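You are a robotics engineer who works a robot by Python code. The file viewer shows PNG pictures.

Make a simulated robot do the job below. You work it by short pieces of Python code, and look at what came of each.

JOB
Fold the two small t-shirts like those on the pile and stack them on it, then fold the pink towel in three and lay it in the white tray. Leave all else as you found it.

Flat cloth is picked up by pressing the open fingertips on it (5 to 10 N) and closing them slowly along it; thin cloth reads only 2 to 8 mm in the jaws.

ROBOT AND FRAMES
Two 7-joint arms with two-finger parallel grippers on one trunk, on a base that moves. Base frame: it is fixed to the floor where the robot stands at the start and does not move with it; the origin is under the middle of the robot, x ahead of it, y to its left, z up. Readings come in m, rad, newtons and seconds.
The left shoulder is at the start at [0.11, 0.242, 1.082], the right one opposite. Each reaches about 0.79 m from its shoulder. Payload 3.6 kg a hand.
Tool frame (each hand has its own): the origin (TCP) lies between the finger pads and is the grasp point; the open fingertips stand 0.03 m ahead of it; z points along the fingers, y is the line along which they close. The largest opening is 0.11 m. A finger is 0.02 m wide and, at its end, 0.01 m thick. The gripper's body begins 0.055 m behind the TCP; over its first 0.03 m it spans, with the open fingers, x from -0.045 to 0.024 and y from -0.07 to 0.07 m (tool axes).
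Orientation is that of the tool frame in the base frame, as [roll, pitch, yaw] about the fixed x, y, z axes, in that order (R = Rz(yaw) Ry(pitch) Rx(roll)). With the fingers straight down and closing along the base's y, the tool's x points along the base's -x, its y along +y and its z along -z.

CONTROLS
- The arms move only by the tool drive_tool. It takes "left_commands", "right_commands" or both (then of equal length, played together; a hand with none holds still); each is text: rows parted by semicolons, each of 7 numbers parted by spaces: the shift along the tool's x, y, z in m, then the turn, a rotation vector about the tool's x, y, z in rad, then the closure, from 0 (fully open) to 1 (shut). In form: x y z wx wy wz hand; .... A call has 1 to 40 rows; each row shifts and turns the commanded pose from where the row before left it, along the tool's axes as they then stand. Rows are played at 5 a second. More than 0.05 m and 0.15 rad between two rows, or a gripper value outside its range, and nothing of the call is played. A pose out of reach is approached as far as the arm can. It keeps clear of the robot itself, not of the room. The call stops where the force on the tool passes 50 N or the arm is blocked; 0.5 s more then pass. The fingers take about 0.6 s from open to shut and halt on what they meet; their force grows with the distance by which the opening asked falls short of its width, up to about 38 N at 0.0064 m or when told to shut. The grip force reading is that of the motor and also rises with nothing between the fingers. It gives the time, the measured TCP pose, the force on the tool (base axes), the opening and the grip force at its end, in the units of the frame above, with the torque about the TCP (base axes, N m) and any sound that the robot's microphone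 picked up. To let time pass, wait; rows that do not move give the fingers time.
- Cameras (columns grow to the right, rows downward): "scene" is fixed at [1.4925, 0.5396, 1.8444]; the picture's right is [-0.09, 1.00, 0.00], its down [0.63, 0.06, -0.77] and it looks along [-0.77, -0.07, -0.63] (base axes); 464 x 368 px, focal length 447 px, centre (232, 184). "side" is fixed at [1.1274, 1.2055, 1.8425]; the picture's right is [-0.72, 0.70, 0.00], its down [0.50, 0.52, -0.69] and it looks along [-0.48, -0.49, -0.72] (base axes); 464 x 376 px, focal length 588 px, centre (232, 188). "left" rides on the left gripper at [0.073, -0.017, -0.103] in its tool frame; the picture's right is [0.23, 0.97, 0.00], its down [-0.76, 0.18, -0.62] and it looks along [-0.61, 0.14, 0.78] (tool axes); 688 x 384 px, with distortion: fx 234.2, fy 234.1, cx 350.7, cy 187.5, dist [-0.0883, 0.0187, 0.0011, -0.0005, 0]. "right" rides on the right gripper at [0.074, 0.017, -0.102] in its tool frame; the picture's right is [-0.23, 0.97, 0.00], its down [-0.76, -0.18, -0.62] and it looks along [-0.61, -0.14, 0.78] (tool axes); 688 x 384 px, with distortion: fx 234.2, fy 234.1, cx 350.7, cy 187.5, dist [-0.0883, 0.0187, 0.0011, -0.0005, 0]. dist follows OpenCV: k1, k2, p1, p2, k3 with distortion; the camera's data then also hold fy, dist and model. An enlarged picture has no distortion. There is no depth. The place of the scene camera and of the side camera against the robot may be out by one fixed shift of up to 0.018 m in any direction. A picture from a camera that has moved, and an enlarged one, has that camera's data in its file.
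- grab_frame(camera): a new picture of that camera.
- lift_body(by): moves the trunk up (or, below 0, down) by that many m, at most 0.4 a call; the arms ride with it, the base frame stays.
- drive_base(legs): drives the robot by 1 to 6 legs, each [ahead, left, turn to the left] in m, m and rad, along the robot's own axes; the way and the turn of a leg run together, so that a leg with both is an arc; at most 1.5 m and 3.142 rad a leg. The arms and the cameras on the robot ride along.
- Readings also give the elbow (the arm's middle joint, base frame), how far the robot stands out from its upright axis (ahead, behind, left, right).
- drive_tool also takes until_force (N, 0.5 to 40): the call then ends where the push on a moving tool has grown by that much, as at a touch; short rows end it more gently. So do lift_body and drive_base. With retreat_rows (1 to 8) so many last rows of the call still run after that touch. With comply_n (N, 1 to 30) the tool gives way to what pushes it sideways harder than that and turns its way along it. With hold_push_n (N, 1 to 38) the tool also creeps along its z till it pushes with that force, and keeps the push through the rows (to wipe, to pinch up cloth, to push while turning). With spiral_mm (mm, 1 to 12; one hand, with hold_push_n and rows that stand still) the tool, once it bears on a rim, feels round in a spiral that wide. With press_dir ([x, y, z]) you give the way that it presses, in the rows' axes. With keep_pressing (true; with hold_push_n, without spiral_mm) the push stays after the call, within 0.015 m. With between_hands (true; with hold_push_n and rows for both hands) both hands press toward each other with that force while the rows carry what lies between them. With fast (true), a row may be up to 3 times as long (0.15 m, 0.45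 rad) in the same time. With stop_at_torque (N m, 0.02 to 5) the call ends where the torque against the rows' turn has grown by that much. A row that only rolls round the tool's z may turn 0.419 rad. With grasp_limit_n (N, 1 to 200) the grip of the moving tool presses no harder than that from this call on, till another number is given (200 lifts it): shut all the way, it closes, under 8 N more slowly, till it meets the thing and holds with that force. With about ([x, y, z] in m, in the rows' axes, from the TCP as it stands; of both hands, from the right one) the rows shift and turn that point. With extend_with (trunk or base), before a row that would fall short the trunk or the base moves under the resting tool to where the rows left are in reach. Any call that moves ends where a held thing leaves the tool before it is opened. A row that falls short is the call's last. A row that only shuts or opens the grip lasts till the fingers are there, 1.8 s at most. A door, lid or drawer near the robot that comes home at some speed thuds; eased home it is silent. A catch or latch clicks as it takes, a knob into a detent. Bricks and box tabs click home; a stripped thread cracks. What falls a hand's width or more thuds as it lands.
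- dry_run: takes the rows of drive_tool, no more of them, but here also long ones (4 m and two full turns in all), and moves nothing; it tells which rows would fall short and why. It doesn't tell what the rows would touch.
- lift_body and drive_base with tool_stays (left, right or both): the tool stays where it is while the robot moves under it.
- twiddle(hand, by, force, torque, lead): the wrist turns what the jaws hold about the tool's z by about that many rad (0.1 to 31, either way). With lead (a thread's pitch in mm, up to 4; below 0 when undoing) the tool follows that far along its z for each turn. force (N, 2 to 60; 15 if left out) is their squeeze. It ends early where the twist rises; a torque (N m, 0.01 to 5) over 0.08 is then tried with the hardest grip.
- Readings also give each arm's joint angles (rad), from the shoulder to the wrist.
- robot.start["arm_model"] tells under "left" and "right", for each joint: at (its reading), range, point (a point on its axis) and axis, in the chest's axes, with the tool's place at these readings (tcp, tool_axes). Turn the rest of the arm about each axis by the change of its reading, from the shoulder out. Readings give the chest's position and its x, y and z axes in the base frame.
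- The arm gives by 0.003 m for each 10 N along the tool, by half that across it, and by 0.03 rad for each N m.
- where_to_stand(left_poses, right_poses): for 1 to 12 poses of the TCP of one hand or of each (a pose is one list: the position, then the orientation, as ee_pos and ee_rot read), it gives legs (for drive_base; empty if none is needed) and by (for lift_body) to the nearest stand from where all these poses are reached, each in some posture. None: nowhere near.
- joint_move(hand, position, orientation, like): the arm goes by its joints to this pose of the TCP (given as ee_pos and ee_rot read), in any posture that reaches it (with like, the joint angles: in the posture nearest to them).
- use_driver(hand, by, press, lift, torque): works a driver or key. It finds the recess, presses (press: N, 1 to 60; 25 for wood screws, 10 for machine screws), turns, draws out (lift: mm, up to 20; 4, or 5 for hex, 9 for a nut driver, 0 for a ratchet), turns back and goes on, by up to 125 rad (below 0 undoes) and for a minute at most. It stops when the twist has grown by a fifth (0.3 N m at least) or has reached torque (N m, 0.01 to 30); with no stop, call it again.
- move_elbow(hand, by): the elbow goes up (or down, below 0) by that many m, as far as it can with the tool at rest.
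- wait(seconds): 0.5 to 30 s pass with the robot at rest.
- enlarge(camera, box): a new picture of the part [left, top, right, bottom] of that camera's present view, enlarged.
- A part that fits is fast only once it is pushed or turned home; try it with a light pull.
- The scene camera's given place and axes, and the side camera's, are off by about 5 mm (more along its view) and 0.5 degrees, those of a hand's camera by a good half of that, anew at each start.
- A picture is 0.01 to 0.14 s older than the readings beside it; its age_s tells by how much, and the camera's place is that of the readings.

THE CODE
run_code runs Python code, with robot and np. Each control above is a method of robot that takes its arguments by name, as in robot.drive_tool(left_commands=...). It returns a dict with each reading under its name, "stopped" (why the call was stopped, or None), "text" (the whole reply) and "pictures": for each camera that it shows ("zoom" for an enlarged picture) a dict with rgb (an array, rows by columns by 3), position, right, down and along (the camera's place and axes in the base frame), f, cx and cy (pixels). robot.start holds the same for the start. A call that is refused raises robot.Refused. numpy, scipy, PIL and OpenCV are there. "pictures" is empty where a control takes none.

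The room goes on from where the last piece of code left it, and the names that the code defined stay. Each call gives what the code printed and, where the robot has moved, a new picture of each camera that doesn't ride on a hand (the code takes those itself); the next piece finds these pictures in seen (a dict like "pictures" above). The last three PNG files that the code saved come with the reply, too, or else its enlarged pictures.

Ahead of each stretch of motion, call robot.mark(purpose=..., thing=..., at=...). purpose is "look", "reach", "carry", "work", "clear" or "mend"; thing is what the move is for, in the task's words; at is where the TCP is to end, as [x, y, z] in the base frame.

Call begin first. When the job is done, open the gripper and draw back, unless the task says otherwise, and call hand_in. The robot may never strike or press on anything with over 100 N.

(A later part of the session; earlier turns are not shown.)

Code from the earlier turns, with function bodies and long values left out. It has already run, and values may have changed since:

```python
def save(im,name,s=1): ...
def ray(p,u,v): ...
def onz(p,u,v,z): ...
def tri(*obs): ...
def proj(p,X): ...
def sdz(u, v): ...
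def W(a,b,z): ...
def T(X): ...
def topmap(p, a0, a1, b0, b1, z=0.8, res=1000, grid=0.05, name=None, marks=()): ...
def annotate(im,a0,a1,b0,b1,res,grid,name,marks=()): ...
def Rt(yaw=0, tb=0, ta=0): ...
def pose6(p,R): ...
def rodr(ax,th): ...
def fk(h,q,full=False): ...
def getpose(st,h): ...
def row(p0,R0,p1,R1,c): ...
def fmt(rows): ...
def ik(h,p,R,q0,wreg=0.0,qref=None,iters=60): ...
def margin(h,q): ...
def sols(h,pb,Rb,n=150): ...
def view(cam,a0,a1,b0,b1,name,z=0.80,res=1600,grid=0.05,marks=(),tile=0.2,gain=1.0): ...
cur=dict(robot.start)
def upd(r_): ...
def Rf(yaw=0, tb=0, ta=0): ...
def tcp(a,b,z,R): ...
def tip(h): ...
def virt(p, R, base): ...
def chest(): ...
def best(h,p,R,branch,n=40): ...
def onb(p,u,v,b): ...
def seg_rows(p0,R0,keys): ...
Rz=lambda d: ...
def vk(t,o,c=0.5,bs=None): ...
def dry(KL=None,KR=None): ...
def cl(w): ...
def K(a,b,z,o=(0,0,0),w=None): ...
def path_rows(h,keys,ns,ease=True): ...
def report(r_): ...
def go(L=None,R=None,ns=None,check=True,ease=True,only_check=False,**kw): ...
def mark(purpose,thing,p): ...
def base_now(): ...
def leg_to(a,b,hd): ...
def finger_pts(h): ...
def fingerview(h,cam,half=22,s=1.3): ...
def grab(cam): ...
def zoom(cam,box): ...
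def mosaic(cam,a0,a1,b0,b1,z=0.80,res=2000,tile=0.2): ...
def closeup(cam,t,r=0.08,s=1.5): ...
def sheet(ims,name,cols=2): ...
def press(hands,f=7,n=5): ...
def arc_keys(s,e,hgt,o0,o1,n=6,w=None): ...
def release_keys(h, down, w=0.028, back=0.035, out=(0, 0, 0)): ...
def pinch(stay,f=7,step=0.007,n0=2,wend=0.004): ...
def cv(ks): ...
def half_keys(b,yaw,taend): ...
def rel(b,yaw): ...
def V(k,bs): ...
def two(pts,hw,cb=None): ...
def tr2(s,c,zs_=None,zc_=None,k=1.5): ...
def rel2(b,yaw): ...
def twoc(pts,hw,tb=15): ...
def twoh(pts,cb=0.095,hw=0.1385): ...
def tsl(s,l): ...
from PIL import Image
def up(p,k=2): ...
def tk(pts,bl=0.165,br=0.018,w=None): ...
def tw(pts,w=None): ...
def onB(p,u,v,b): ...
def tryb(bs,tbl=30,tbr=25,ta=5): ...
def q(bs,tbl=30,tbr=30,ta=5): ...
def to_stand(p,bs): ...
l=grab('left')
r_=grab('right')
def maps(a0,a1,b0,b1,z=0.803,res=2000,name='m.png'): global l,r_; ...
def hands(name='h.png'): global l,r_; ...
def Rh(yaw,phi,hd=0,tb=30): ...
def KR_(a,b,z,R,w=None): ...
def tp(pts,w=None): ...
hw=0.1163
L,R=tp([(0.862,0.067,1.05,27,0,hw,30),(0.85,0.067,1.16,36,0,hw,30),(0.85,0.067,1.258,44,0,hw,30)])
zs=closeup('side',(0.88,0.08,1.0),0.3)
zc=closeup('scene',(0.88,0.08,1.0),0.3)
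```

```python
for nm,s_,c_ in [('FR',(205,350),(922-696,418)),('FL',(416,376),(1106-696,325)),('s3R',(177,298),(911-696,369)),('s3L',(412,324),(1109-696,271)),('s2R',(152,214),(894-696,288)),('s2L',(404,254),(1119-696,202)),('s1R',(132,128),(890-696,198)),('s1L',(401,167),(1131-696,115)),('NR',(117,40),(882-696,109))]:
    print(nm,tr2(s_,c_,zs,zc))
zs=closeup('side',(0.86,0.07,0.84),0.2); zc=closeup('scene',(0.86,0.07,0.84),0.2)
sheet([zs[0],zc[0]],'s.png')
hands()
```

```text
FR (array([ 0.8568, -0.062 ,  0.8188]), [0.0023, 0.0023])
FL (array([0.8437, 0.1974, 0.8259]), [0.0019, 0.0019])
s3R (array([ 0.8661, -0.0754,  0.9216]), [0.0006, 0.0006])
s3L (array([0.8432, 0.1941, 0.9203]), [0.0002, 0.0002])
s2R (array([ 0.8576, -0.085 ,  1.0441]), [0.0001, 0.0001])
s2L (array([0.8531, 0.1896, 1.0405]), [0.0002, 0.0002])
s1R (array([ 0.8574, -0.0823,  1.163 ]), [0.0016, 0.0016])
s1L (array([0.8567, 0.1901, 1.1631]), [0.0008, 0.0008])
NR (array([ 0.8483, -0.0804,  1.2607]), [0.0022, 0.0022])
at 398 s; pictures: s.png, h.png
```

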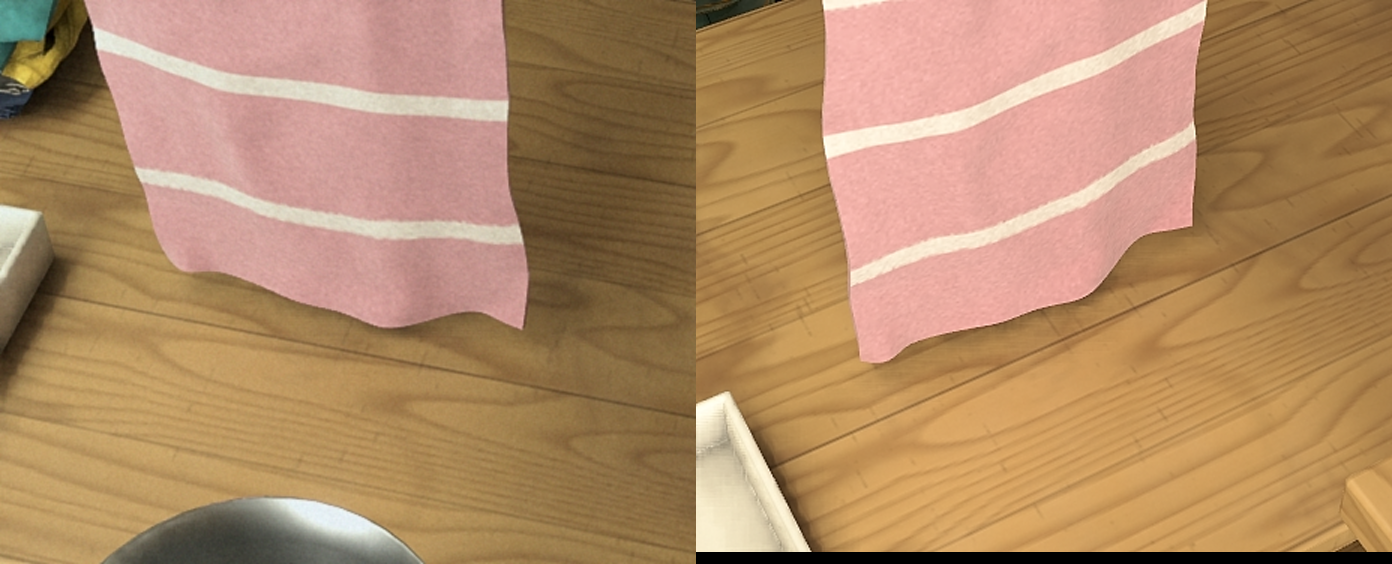

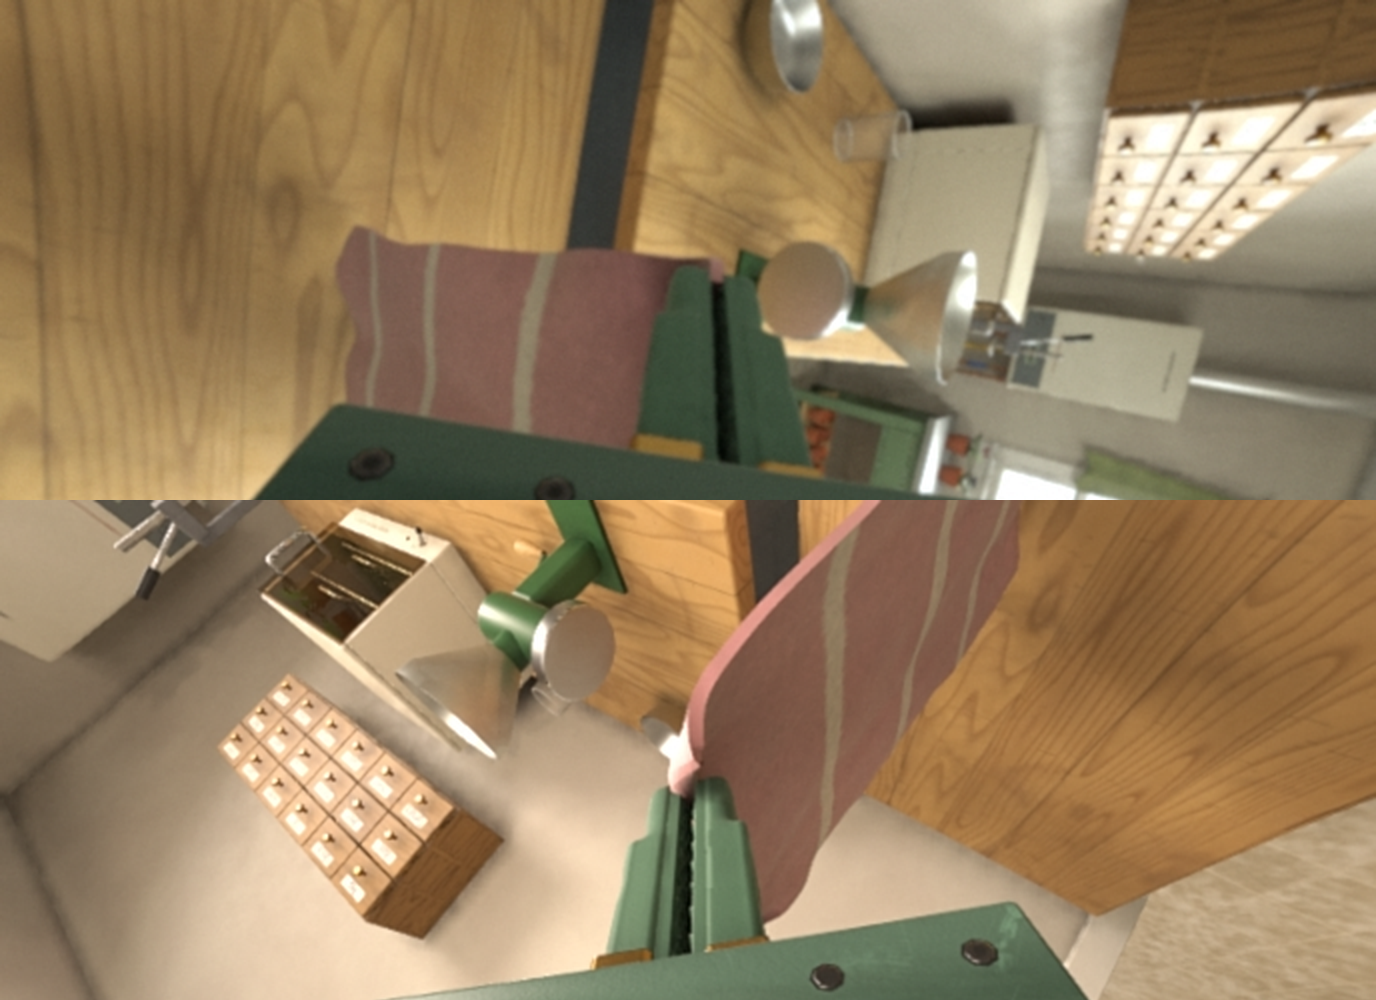

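```python
cb=0.105
pts=[(0.905,0.092,1.259,48,0,hw,30),(0.935,cb,1.252,50,0,hw,30),(0.895,cb,1.226,46,0,hw,30),(0.815,cb,1.185,38,0,hw,30),(0.728,cb,1.105,24,0,hw,30),(0.635,cb,1.01,6,0,hw,30),(0.578,cb,0.95,-6,0,hw,30)]
L,R=tp(pts)
mark('work','pink towel',(0.58,0.09,0.976))
r=go(L=L,R=R,ns=[6,5,5,6,6,6,5])
zs=closeup('side',(0.75,0.1,0.84),0.25); zc=closeup('scene',(0.75,0.1,0.84),0.25)
sheet([zs[0],zc[0]],'s.png')
view('side',0.5,1.0,-0.12,0.32,'map.png',z=0.804,res=2000)
```

```text
t=406.0 stopped: None
  left tip [0.5782 0.2198 0.9489] open 0.0028 grip 38.1 F [ 0.3 -4.4  0.1] q [ 2.38  0.5  -1.94  2.25  2.78 -2.16  0.75]
  right tip [ 0.5782 -0.0103  0.9498] open 0.0023 grip 38.0 F [-1.   4.2 -0.9] q [ 1.58  0.64 -1.11  2.32 -1.96  1.68  2.73]
  > left joints allow a turn about the tool's z of: [3.84, -2.967]
  > right joints allow a turn about the tool's z of: [0.873, -5.76]
at 406 s; pictures: scene, side, s.png, map.png
```

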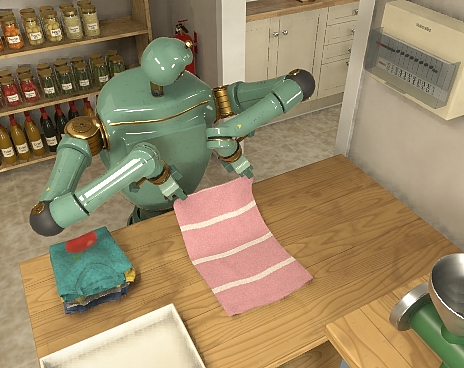

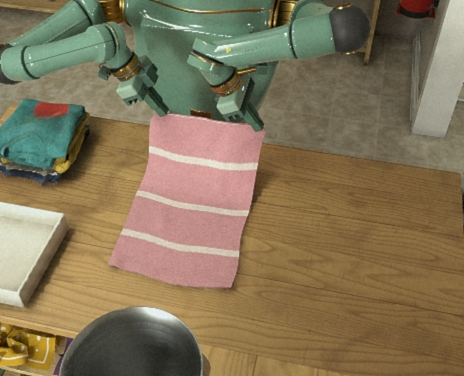

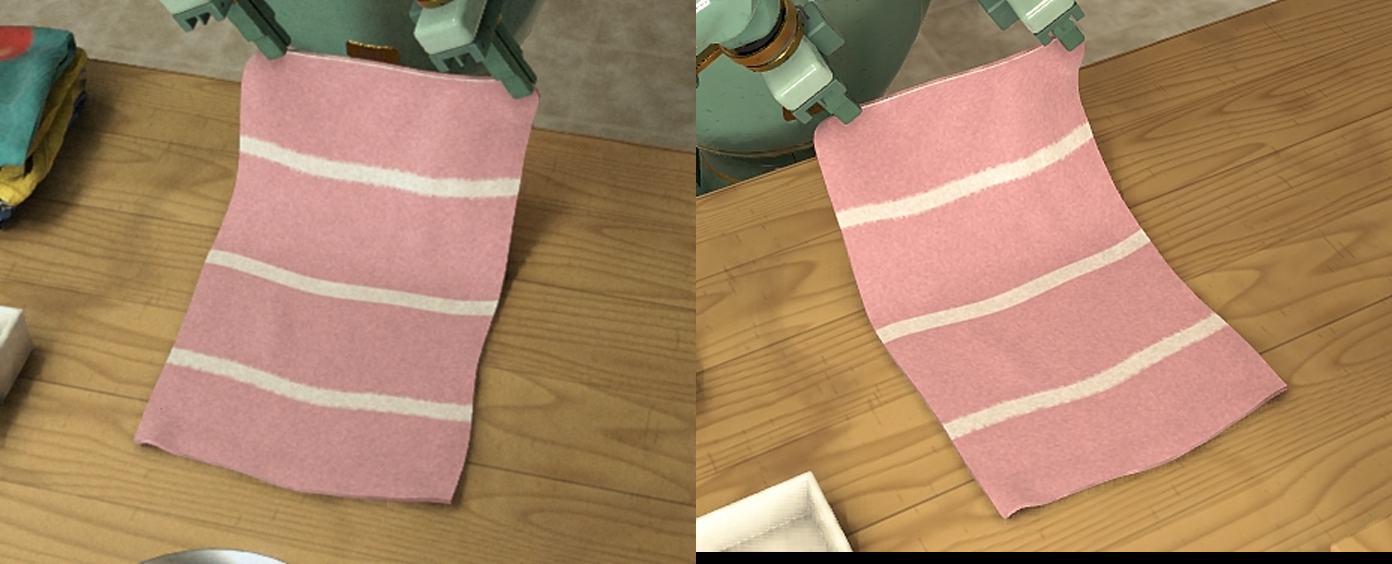

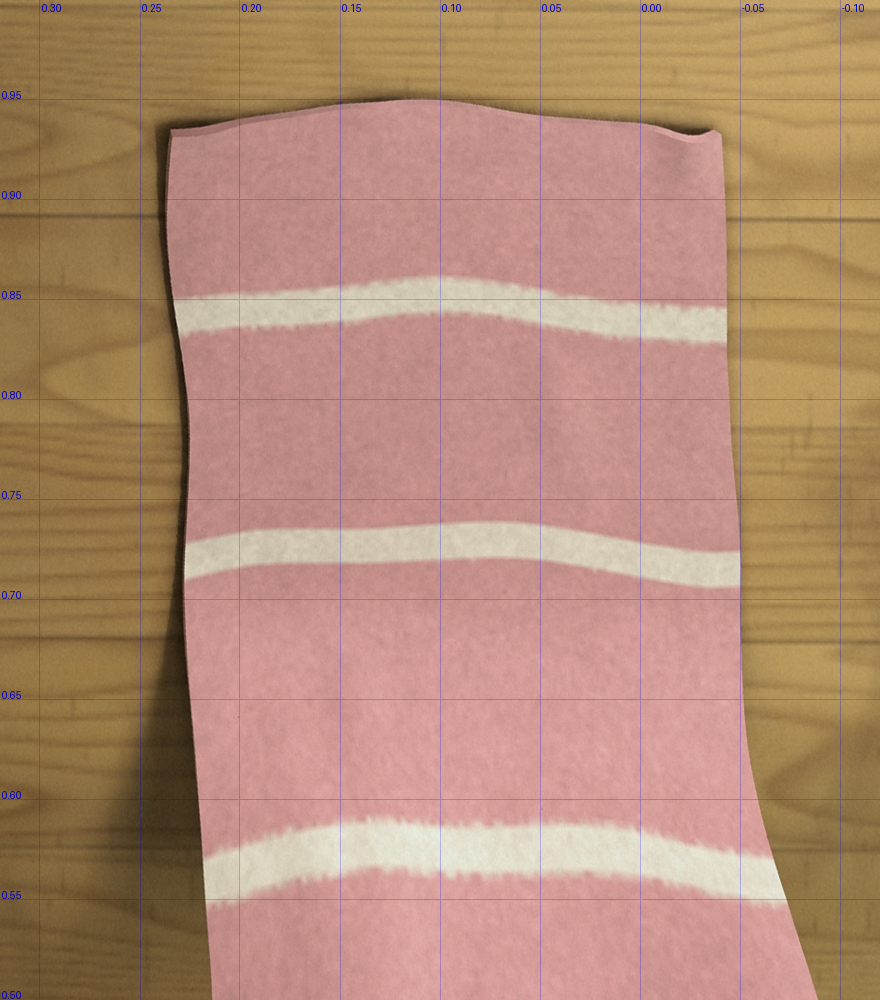

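```python
hw=0.1135; cb=0.104
pts=[(0.535,cb,0.946,-15,0,hw,30),(0.552,cb,0.922,-16,0,hw,30),(0.602,cb,0.907,-18,0,hw,30),(0.66,cb,0.878,-22,0,hw,30),(0.696,cb,0.842,-26,0,hw,30),(0.706,cb,0.821,-28,0,hw,30)]
L,R=tp(pts)
mark('work','pink towel',(0.718,0.089,0.844))
r=go(L=L,R=R,ns=[4,3,3,4,4,3])
zs=closeup('side',(0.75,0.1,0.82),0.22); zc=closeup('scene',(0.75,0.1,0.82),0.22)
sheet([zs[0],zc[0]],'s.png')
view('side',0.5,1.0,-0.12,0.32,'map.png',z=0.804,res=2000)
hands()
```

```text
t=410.8 stopped: None
  left tip [0.7059 0.2183 0.8199] open 0.0028 grip 38.2 F [ 1.2 -0.4  0.4] q [ 1.92  0.28 -2.07  1.38  2.73 -2.31  0.16]
  right tip [ 0.7059 -0.0096  0.82  ] open 0.0022 grip 37.9 F [-0.7  0.6 -1.6] q [ 1.45  0.44 -1.31  1.43 -1.78  1.75  2.07]
  > left joints allow a turn about the tool's z of: [3.491, -3.142]
  > right joints allow a turn about the tool's z of: [0.873, -5.061]
at 411 s; pictures: scene, side, s.png, map.png, h.png
```

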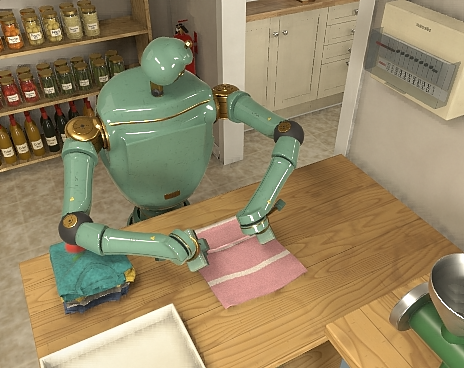

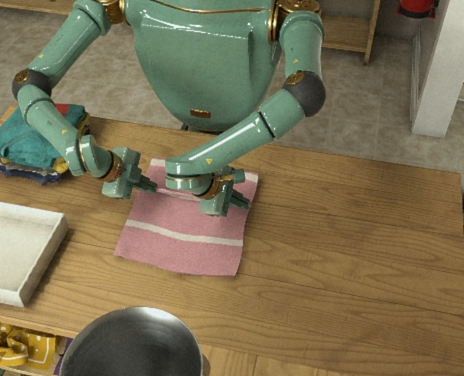

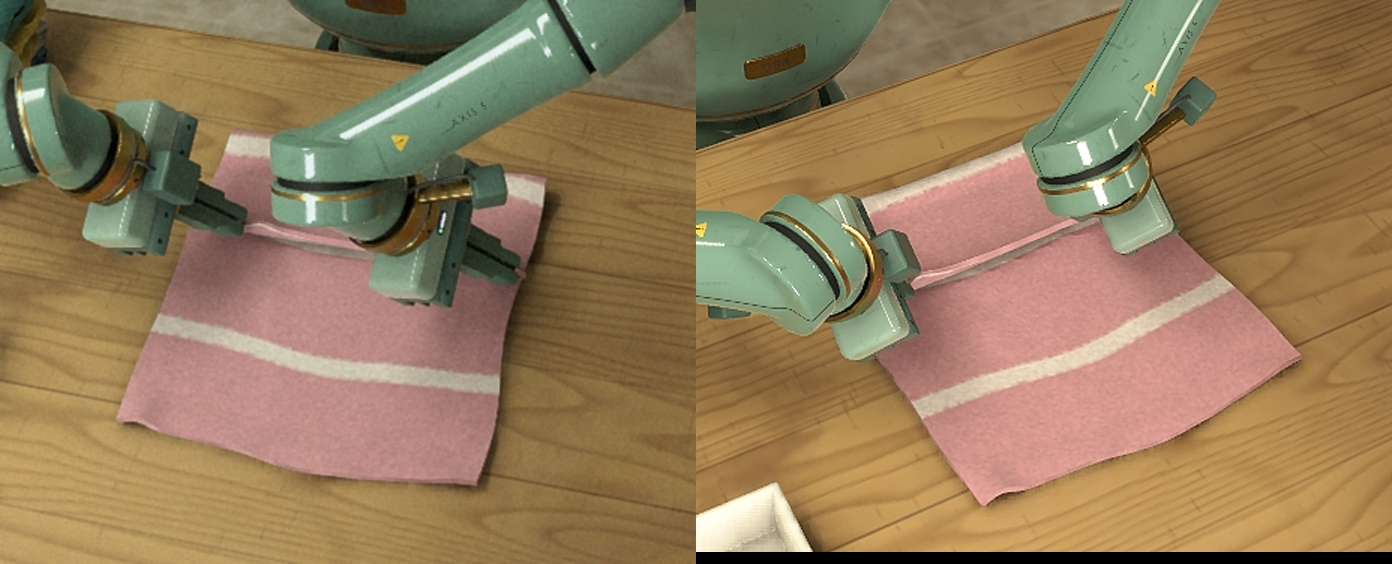

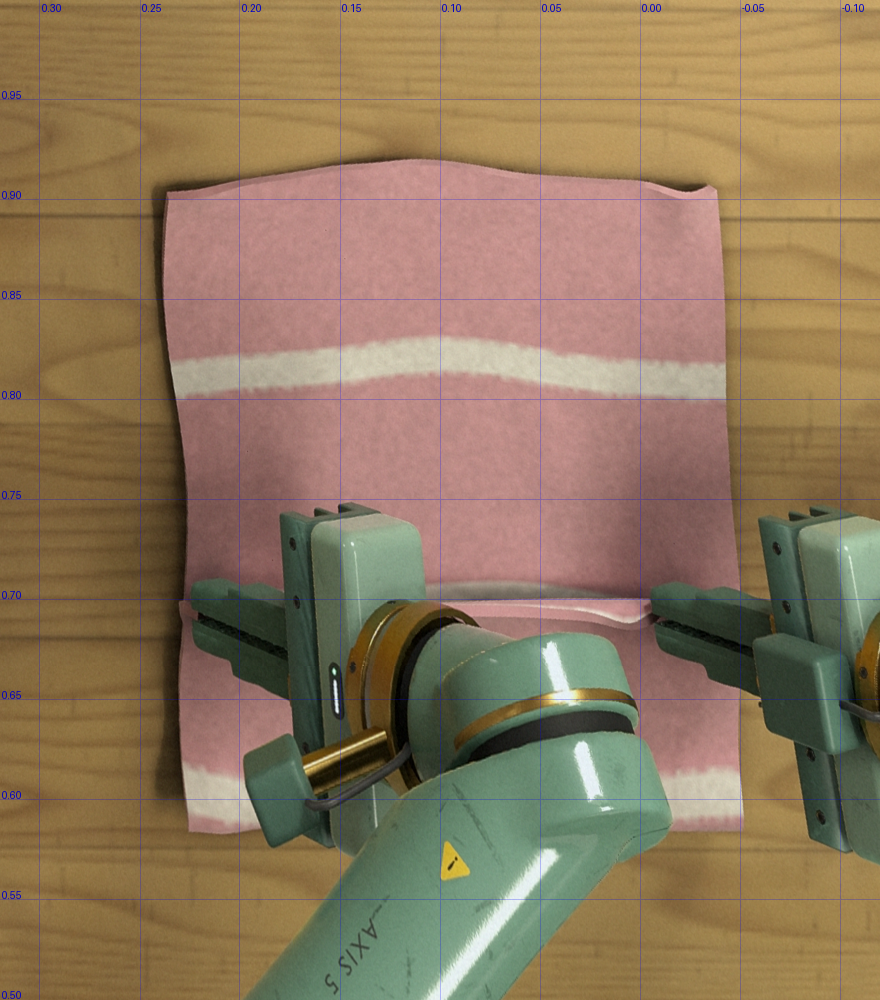

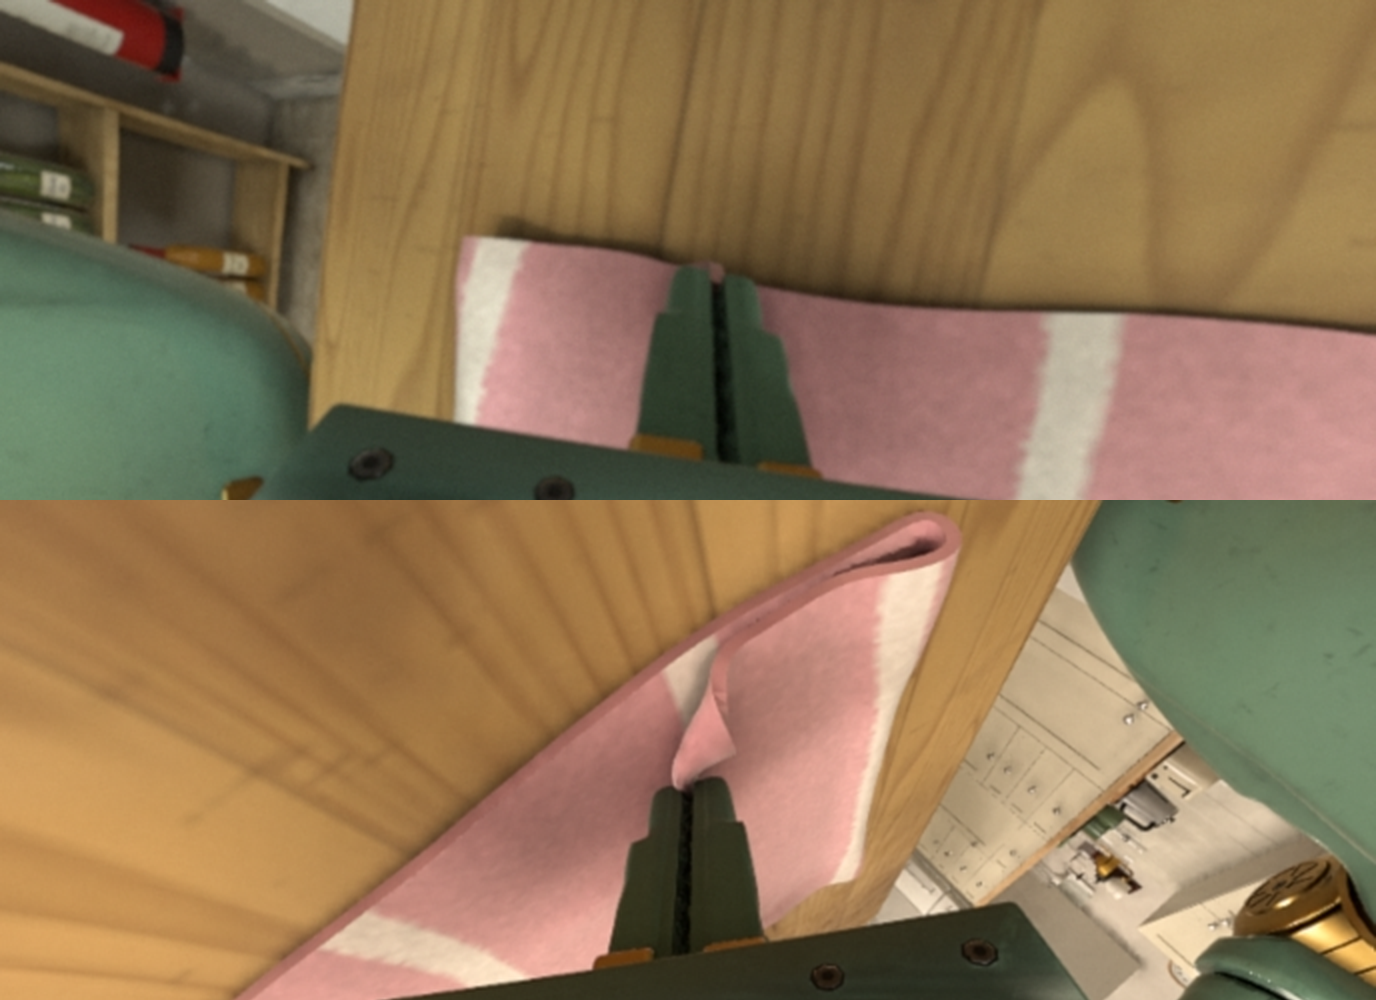

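```python
m1=topmap(l,0.55,0.95,0.1,0.3,z=0.812,res=2500,name='m1.png')
m2=topmap(r_,0.55,0.95,-0.1,0.1,z=0.812,res=2500,name='m2.png')
a=Image.open('m1.png');b=Image.open('m2.png');im=Image.new('RGB',(a.width+b.width,a.height));im.paste(a,(0,0));im.paste(b,(a.width,0));im.save('s.png')
for tb in (15,8,0):
    L,R=tp([(0.78,0.1,0.86,-5,0,0.117,20),(0.902,0.099,0.85,-3,0,0.117,tb),(0.902,0.099,0.803,-3,0,0.117,tb),(0.86,0.099,0.89,0,0,0.117,tb),(0.75,0.099,0.94,10,0,0.117,tb),(0.62,0.099,0.825,25,0,0.117,tb),(0.58,0.099,0.83,12,0,0.117,tb)],w=0.05)
    print(tb); dry(cv(L),cv(R))
```

```text
15
left hand would fall short: row 6, 7 (row 6: joint 4 at its end (1 is at the shoulder); short by 0.012 m and 0.017 rad; the last pose is in reach with the trunk moved by 0.05 m; with extend_with the robot looks for a place from which the rows are in reach)
right hand would fall short: row 2, 3 (row 2: the arm is stretched; short by 0.006 m and 0.0 rad; another posture of the arm reaches the last pose; with extend_with the robot looks for a place from which the rows are in reach)
8
left hand would fall short: row 6, 7 (row 6: joint 4 at its end (1 is at the shoulder); short by 0.029 m and 0.035 rad; the last pose is in reach with the trunk moved by 0.05 m; with extend_with the robot looks for a place from which the rows are in reach)
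right hand would fall short: row 2, 3 (row 2: the arm is stretched; short by 0.012 m and 0.017 rad; another posture of the arm reaches the last pose; with extend_with the robot looks for a place from which the rows are in reach)
0
left hand would fall short: row 6, 7 (row 6: joint 4 at its end (1 is at the shoulder); short by 0.039 m and 0.052 rad; the last pose is in reach with the trunk moved by 0.05 m; with extend_with the robot looks for a place from which the rows are in reach)
right hand would fall short: row 2, 3 (row 2: the arm is stretched; short by 0.02 m and 0.052 rad; another posture of the arm reaches the last pose; with extend_with the robot looks for a place from which the rows are in reach)
at 411 s; pictures: scene, side, m1.png, m2.png, s.png
```

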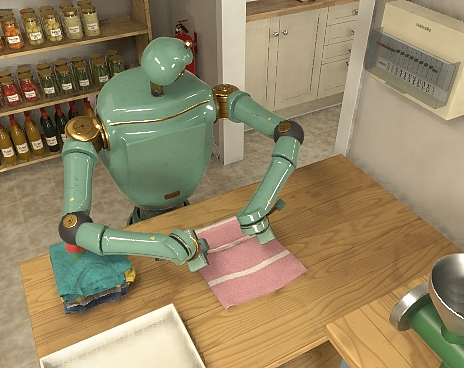

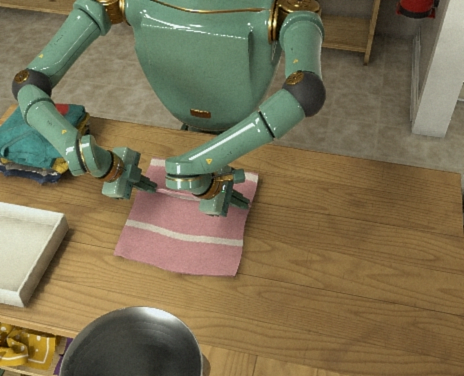

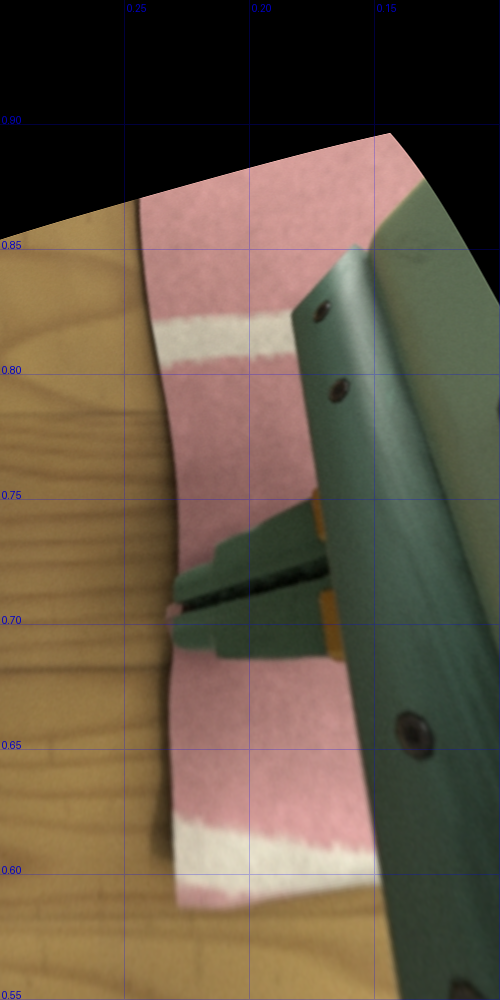

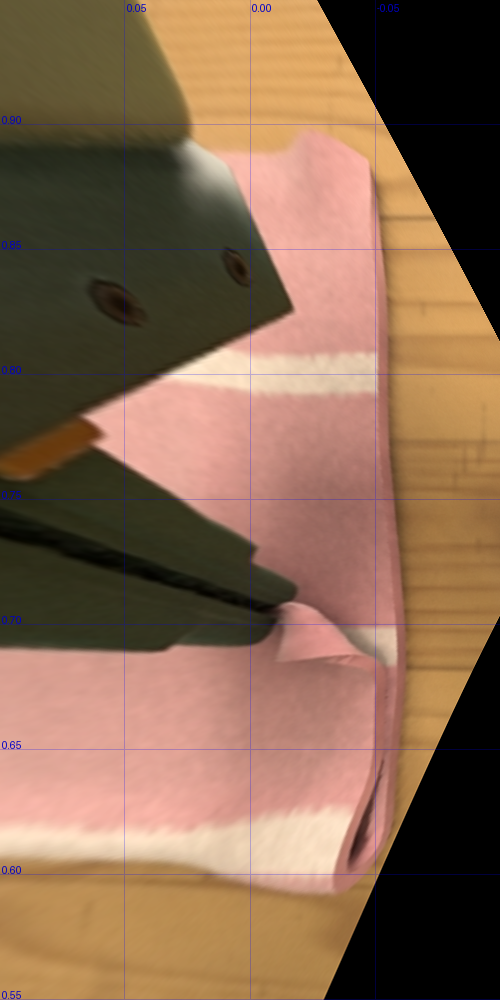

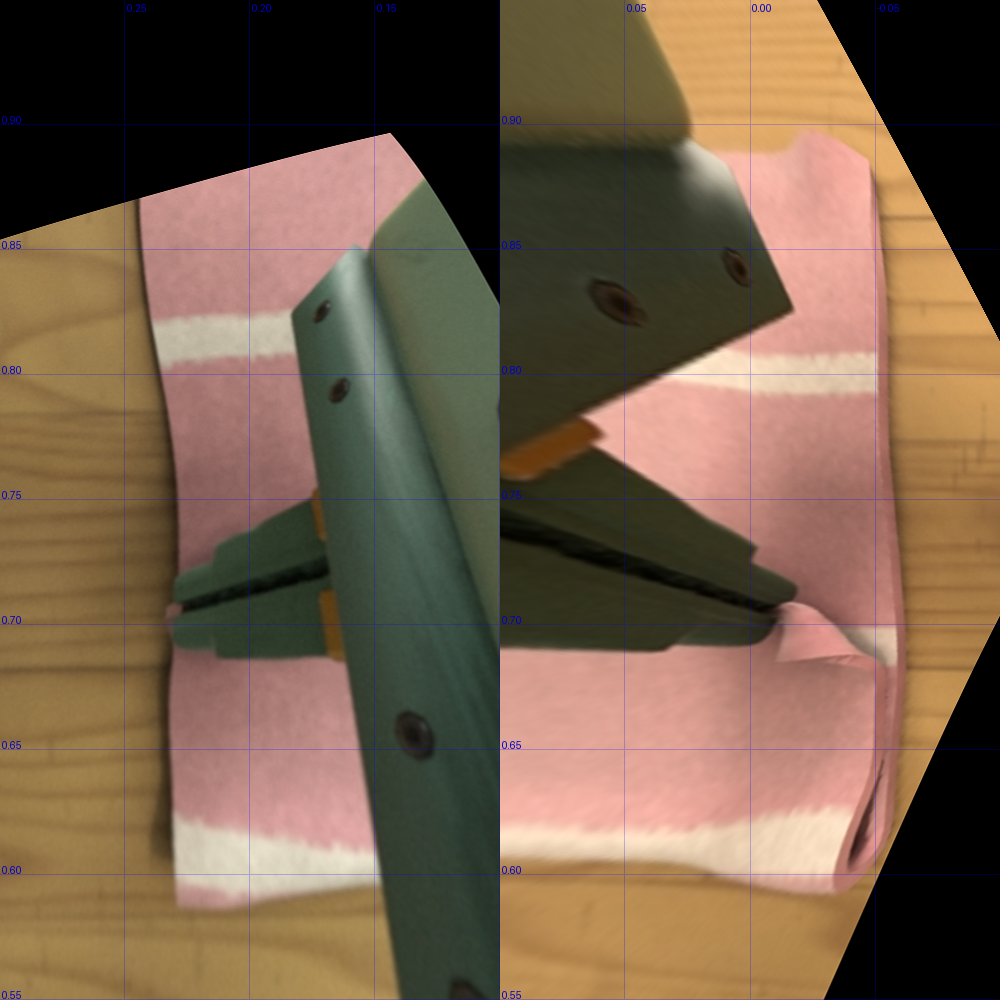

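```python
for tb,ph in ((30,25),(30,18),(24,22),(24,15)):
    L,R=tp([(0.78,0.1,0.86,-5,0,0.117,tb),(0.902,0.099,0.85,-3,0,0.117,tb),(0.902,0.099,0.803,-3,0,0.117,tb),(0.86,0.099,0.89,0,0,0.117,tb),(0.75,0.099,0.94,10,0,0.117,tb),(0.625,0.099,0.825,ph,0,0.117,tb),(0.585,0.099,0.83,ph-14,0,0.117,tb)],w=0.05)
    print(tb,ph); dry(cv(L),cv(R))
```

```text
30 25
left hand would fall short: row 3 (row 3: the arm is stretched; short by 0.025 m and 0.0 rad; another posture of the arm reaches the last pose; with extend_with the robot looks for a place from which the rows are in reach)
30 18
left hand would fall short: row 3 (row 3: the arm is stretched; short by 0.025 m and 0.0 rad; another posture of the arm reaches the last pose; with extend_with the robot looks for a place from which the rows are in reach)
24 22
right hand would fall short: row 3 (row 3: the arm is stretched; short by 0.009 m and 0.0 rad; another posture of the arm reaches the last pose; with extend_with the robot looks for a place from which the rows are in reach)
24 15
right hand would fall short: row 3 (row 3: the arm is stretched; short by 0.009 m and 0.0 rad; another posture of the arm reaches the last pose; with extend_with the robot looks for a place from which the rows are in reach)
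at 411 s; pictures: scene, side
```

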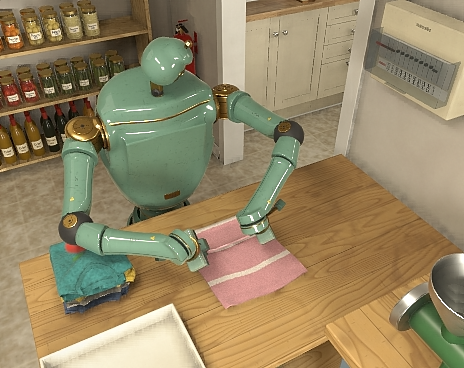

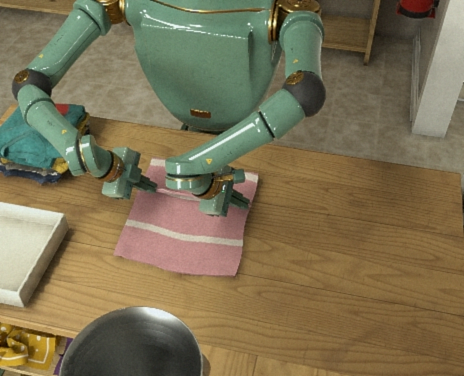

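```python
def tq(pts,bl,br,tbl,tbr):
    return [KR_(a,bl,z,Rh(90,ph,0,tbl),w) for a,z,ph,w in pts],[KR_(a,br,z,Rh(-90,ph,0,tbr),w) for a,z,ph,w in pts]
for tbl,tbr,a0,ph0 in ((22,28,0.896,-1.5),(22,28,0.90,-2),(20,25,0.896,-1.5),(20,30,0.90,-2)):
    L,R=tq([(0.78,0.86,-5,.04),(a0,0.85,ph0,.04),(a0,0.803,ph0,.04),(0.86,0.89,0,.04),(0.75,0.94,10,.04),(0.625,0.825,22,.04),(0.585,0.83,8,.04)],0.218,-0.018,tbl,tbr)
    print(tbl,tbr,a0,ph0); dry(cv(L),cv(R))
```

```text
22 28 0.896 -1.5
every row is in reach
22 28 0.9 -2
every row is in reach
20 25 0.896 -1.5
every row is in reach
20 30 0.9 -2
every row is in reach
at 411 s; pictures: scene, side
```

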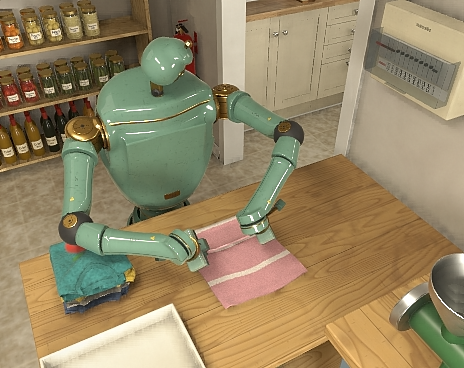

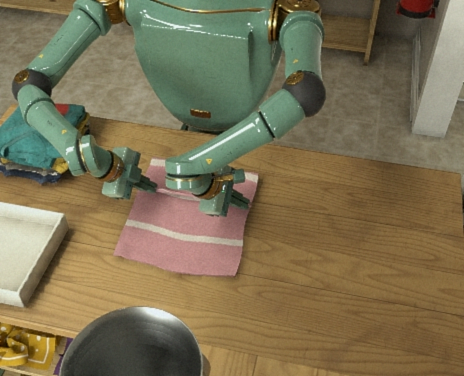

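```python
L1,R1=tq([(0.718,0.819,-28,None)],0.2175,-0.0095,30,30)
L2,R2=tq([(0.722,0.823,-27,0.02),(0.755,0.824,-18,0.022)],0.2175,-0.0095,30,30)
L3,R3=tq([(0.81,0.85,-8,0.03)],0.218,-0.013,25,29)
L4,R4=tq([(0.89,0.85,-2,0.04)],0.218,-0.017,20,28)
mark('work','pink towel',(0.73,0.089,0.842))
r=go(L=L1,R=R1,ns=[2])
mark('reach','pink towel',(0.891,0.088,0.877))
r=go(L=L2+L3+L4,R=R2+R3+R4,ns=[3,3,3,4])
zs=closeup('side',(0.75,0.1,0.82),0.22); zc=closeup('scene',(0.75,0.1,0.82),0.22)
sheet([zs[0],zc[0]],'s.png')
def maps2(a0,a1,bl,br,z=0.805,res=2500,name='m.png'):
    global l,r_
    l=grab('left'); r_=grab('right')
    topmap(l,a0,a1,bl[0],bl[1],z=z,res=res,name='/tmp/m1.jpg'); topmap(r_,a0,a1,br[0],br[1],z=z,res=res,name='/tmp/m2.jpg')
    a=Image.open('/tmp/m1.jpg');b=Image.open('/tmp/m2.jpg');im=Image.new('RGB',(a.width+b.width,a.height));im.paste(a,(0,0));im.paste(b,(a.width,0));im.save(name)
hands()
maps2(0.55,0.96,(0.08,0.3),(-0.1,0.12))
```

```text
t=411.6 stopped: None
  left tip [0.7176 0.2177 0.8193] open 0.0028 grip 38.1 F [0.9 0.1 0.4] q [ 1.92  0.27 -2.07  1.32  2.72 -2.32  0.14]
  right tip [ 0.718  -0.0101  0.8192] open 0.0022 grip 37.7 F [-0.6 -0.1 -1.5] q [ 1.46  0.41 -1.32  1.36 -1.77  1.77  2.02]
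  > left joints allow a turn about the tool's z of: [3.491, -3.316]
  > right joints allow a turn about the tool's z of: [1.047, -4.887]
t=414.7 stopped: None
  left tip [0.8908 0.2178 0.8508] open 0.0397 grip 0.1 F [ 0.3 -0.2  0.6] q [ 1.83  0.15 -1.76  0.74  2.14 -2.07 -0.29]
  right tip [ 0.89   -0.0165  0.8493] open 0.0397 grip 0.0 F [-1.4 -0.4 -0.6] q [ 1.67  0.13 -1.35  0.68 -1.86  1.65  1.56]
  > left joints allow a turn about the tool's z of: [2.793, -3.491]
  > right joints allow a turn about the tool's z of: [1.396, -4.538]
at 415 s; pictures: scene, side, s.png, h.png, m.png
```

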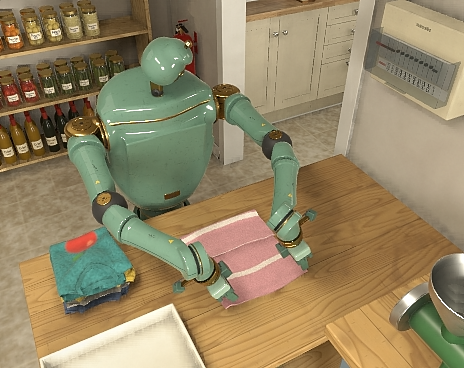

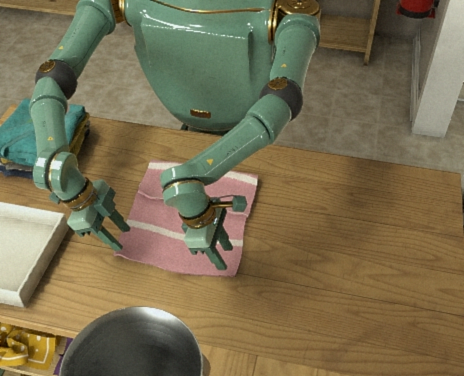

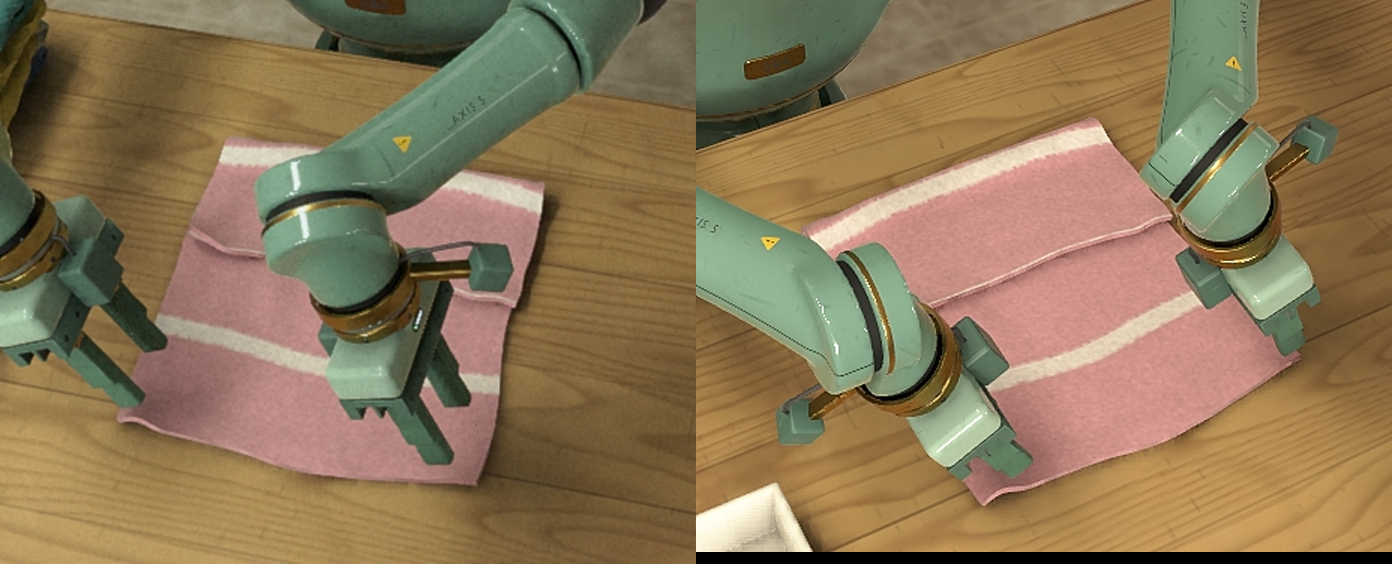

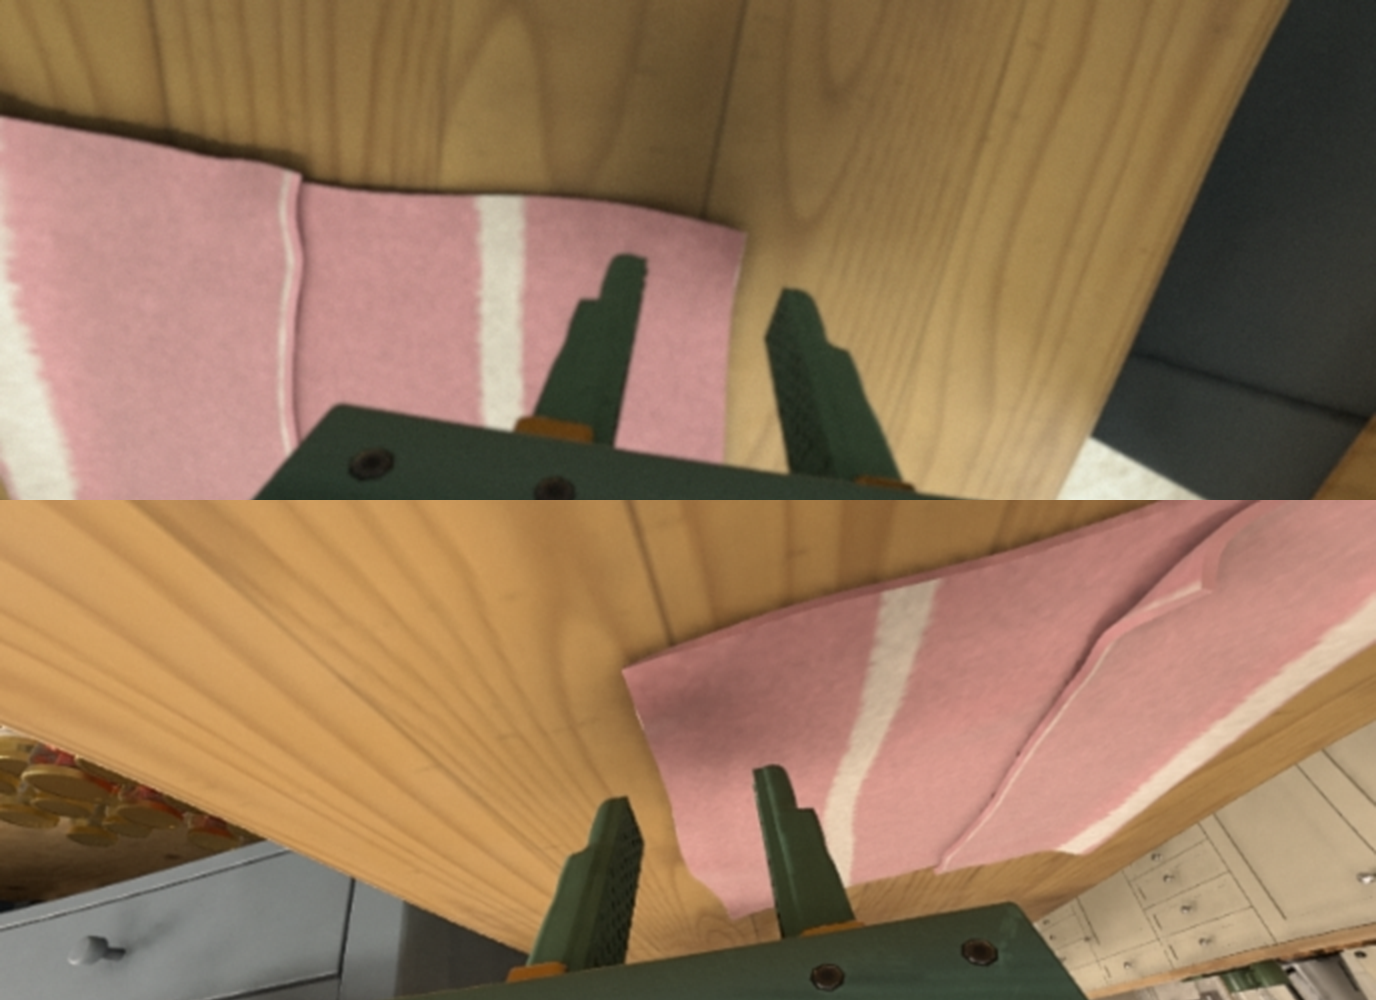

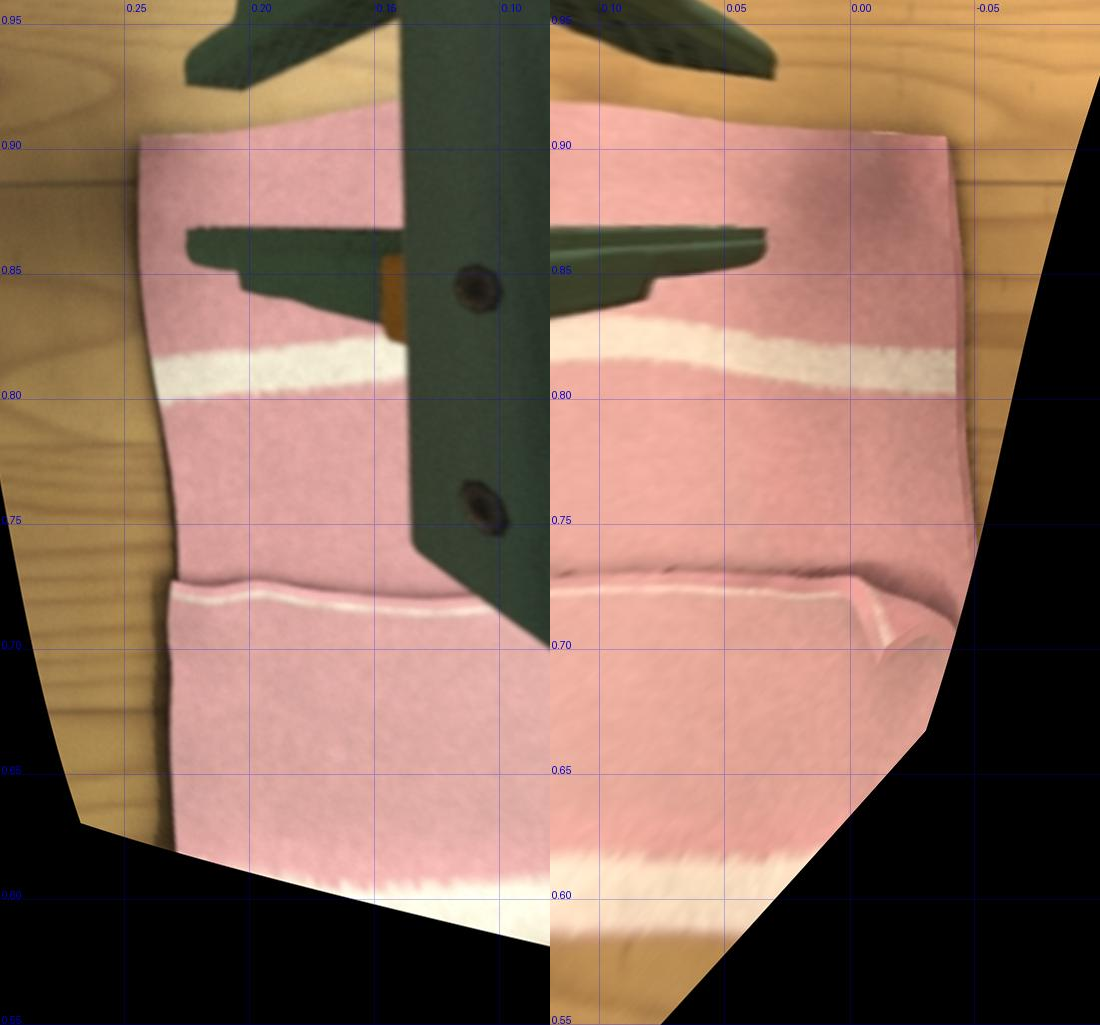

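```python
L,R=tq([(0.898,0.812,-2,0.04)],0.224,-0.014,20,28)
mark('reach','pink towel',(0.899,0.093,0.835))
r=go(L=L,R=R,ns=[4])
if r is not None:
    r=pinch({'left':(-1,0),'right':(-1,0)},n0=4)
hands()
zs=closeup('side',(0.8,0.1,0.82),0.2); zc=closeup('scene',(0.8,0.1,0.82),0.2)
sheet([zs[0],zc[0]],'s.png')
```

```text
t=416.7 stopped: None
  left tip [0.8976 0.2233 0.8111] open 0.0397 grip 0.1 F [0.6 0.1 0.2] q [ 1.75  0.1  -1.75  0.6   2.05 -1.98 -0.4 ]
  right tip [ 0.8984 -0.0144  0.8119] open 0.0397 grip 0.0 F [-1.  -0.3 -0.9] q [ 1.62  0.06 -1.35  0.54 -1.86  1.59  1.49]
  > left joints allow a turn about the tool's z of: [2.618, -3.491]
  > right joints allow a turn about the tool's z of: [1.571, -4.538]
t=419.1 stopped: None
  left tip [0.8794 0.2249 0.8078] open 0.0046 grip 3.9 F [ 2.2 -0.6  6.1] q [ 1.76  0.21 -1.76  0.83  2.06 -1.98 -0.28]
  right tip [ 0.8813 -0.0082  0.8081] open 0.0078 grip 8.8 F [ 1.7 -0.1  8.2] q [ 1.59  0.14 -1.35  0.74 -1.87  1.55  1.62]
  > left joints allow a turn about the tool's z of: [2.793, -3.491]
  > right joints allow a turn about the tool's z of: [1.396, -4.538]
at 419 s; pictures: scene, side, h.png, s.png
```

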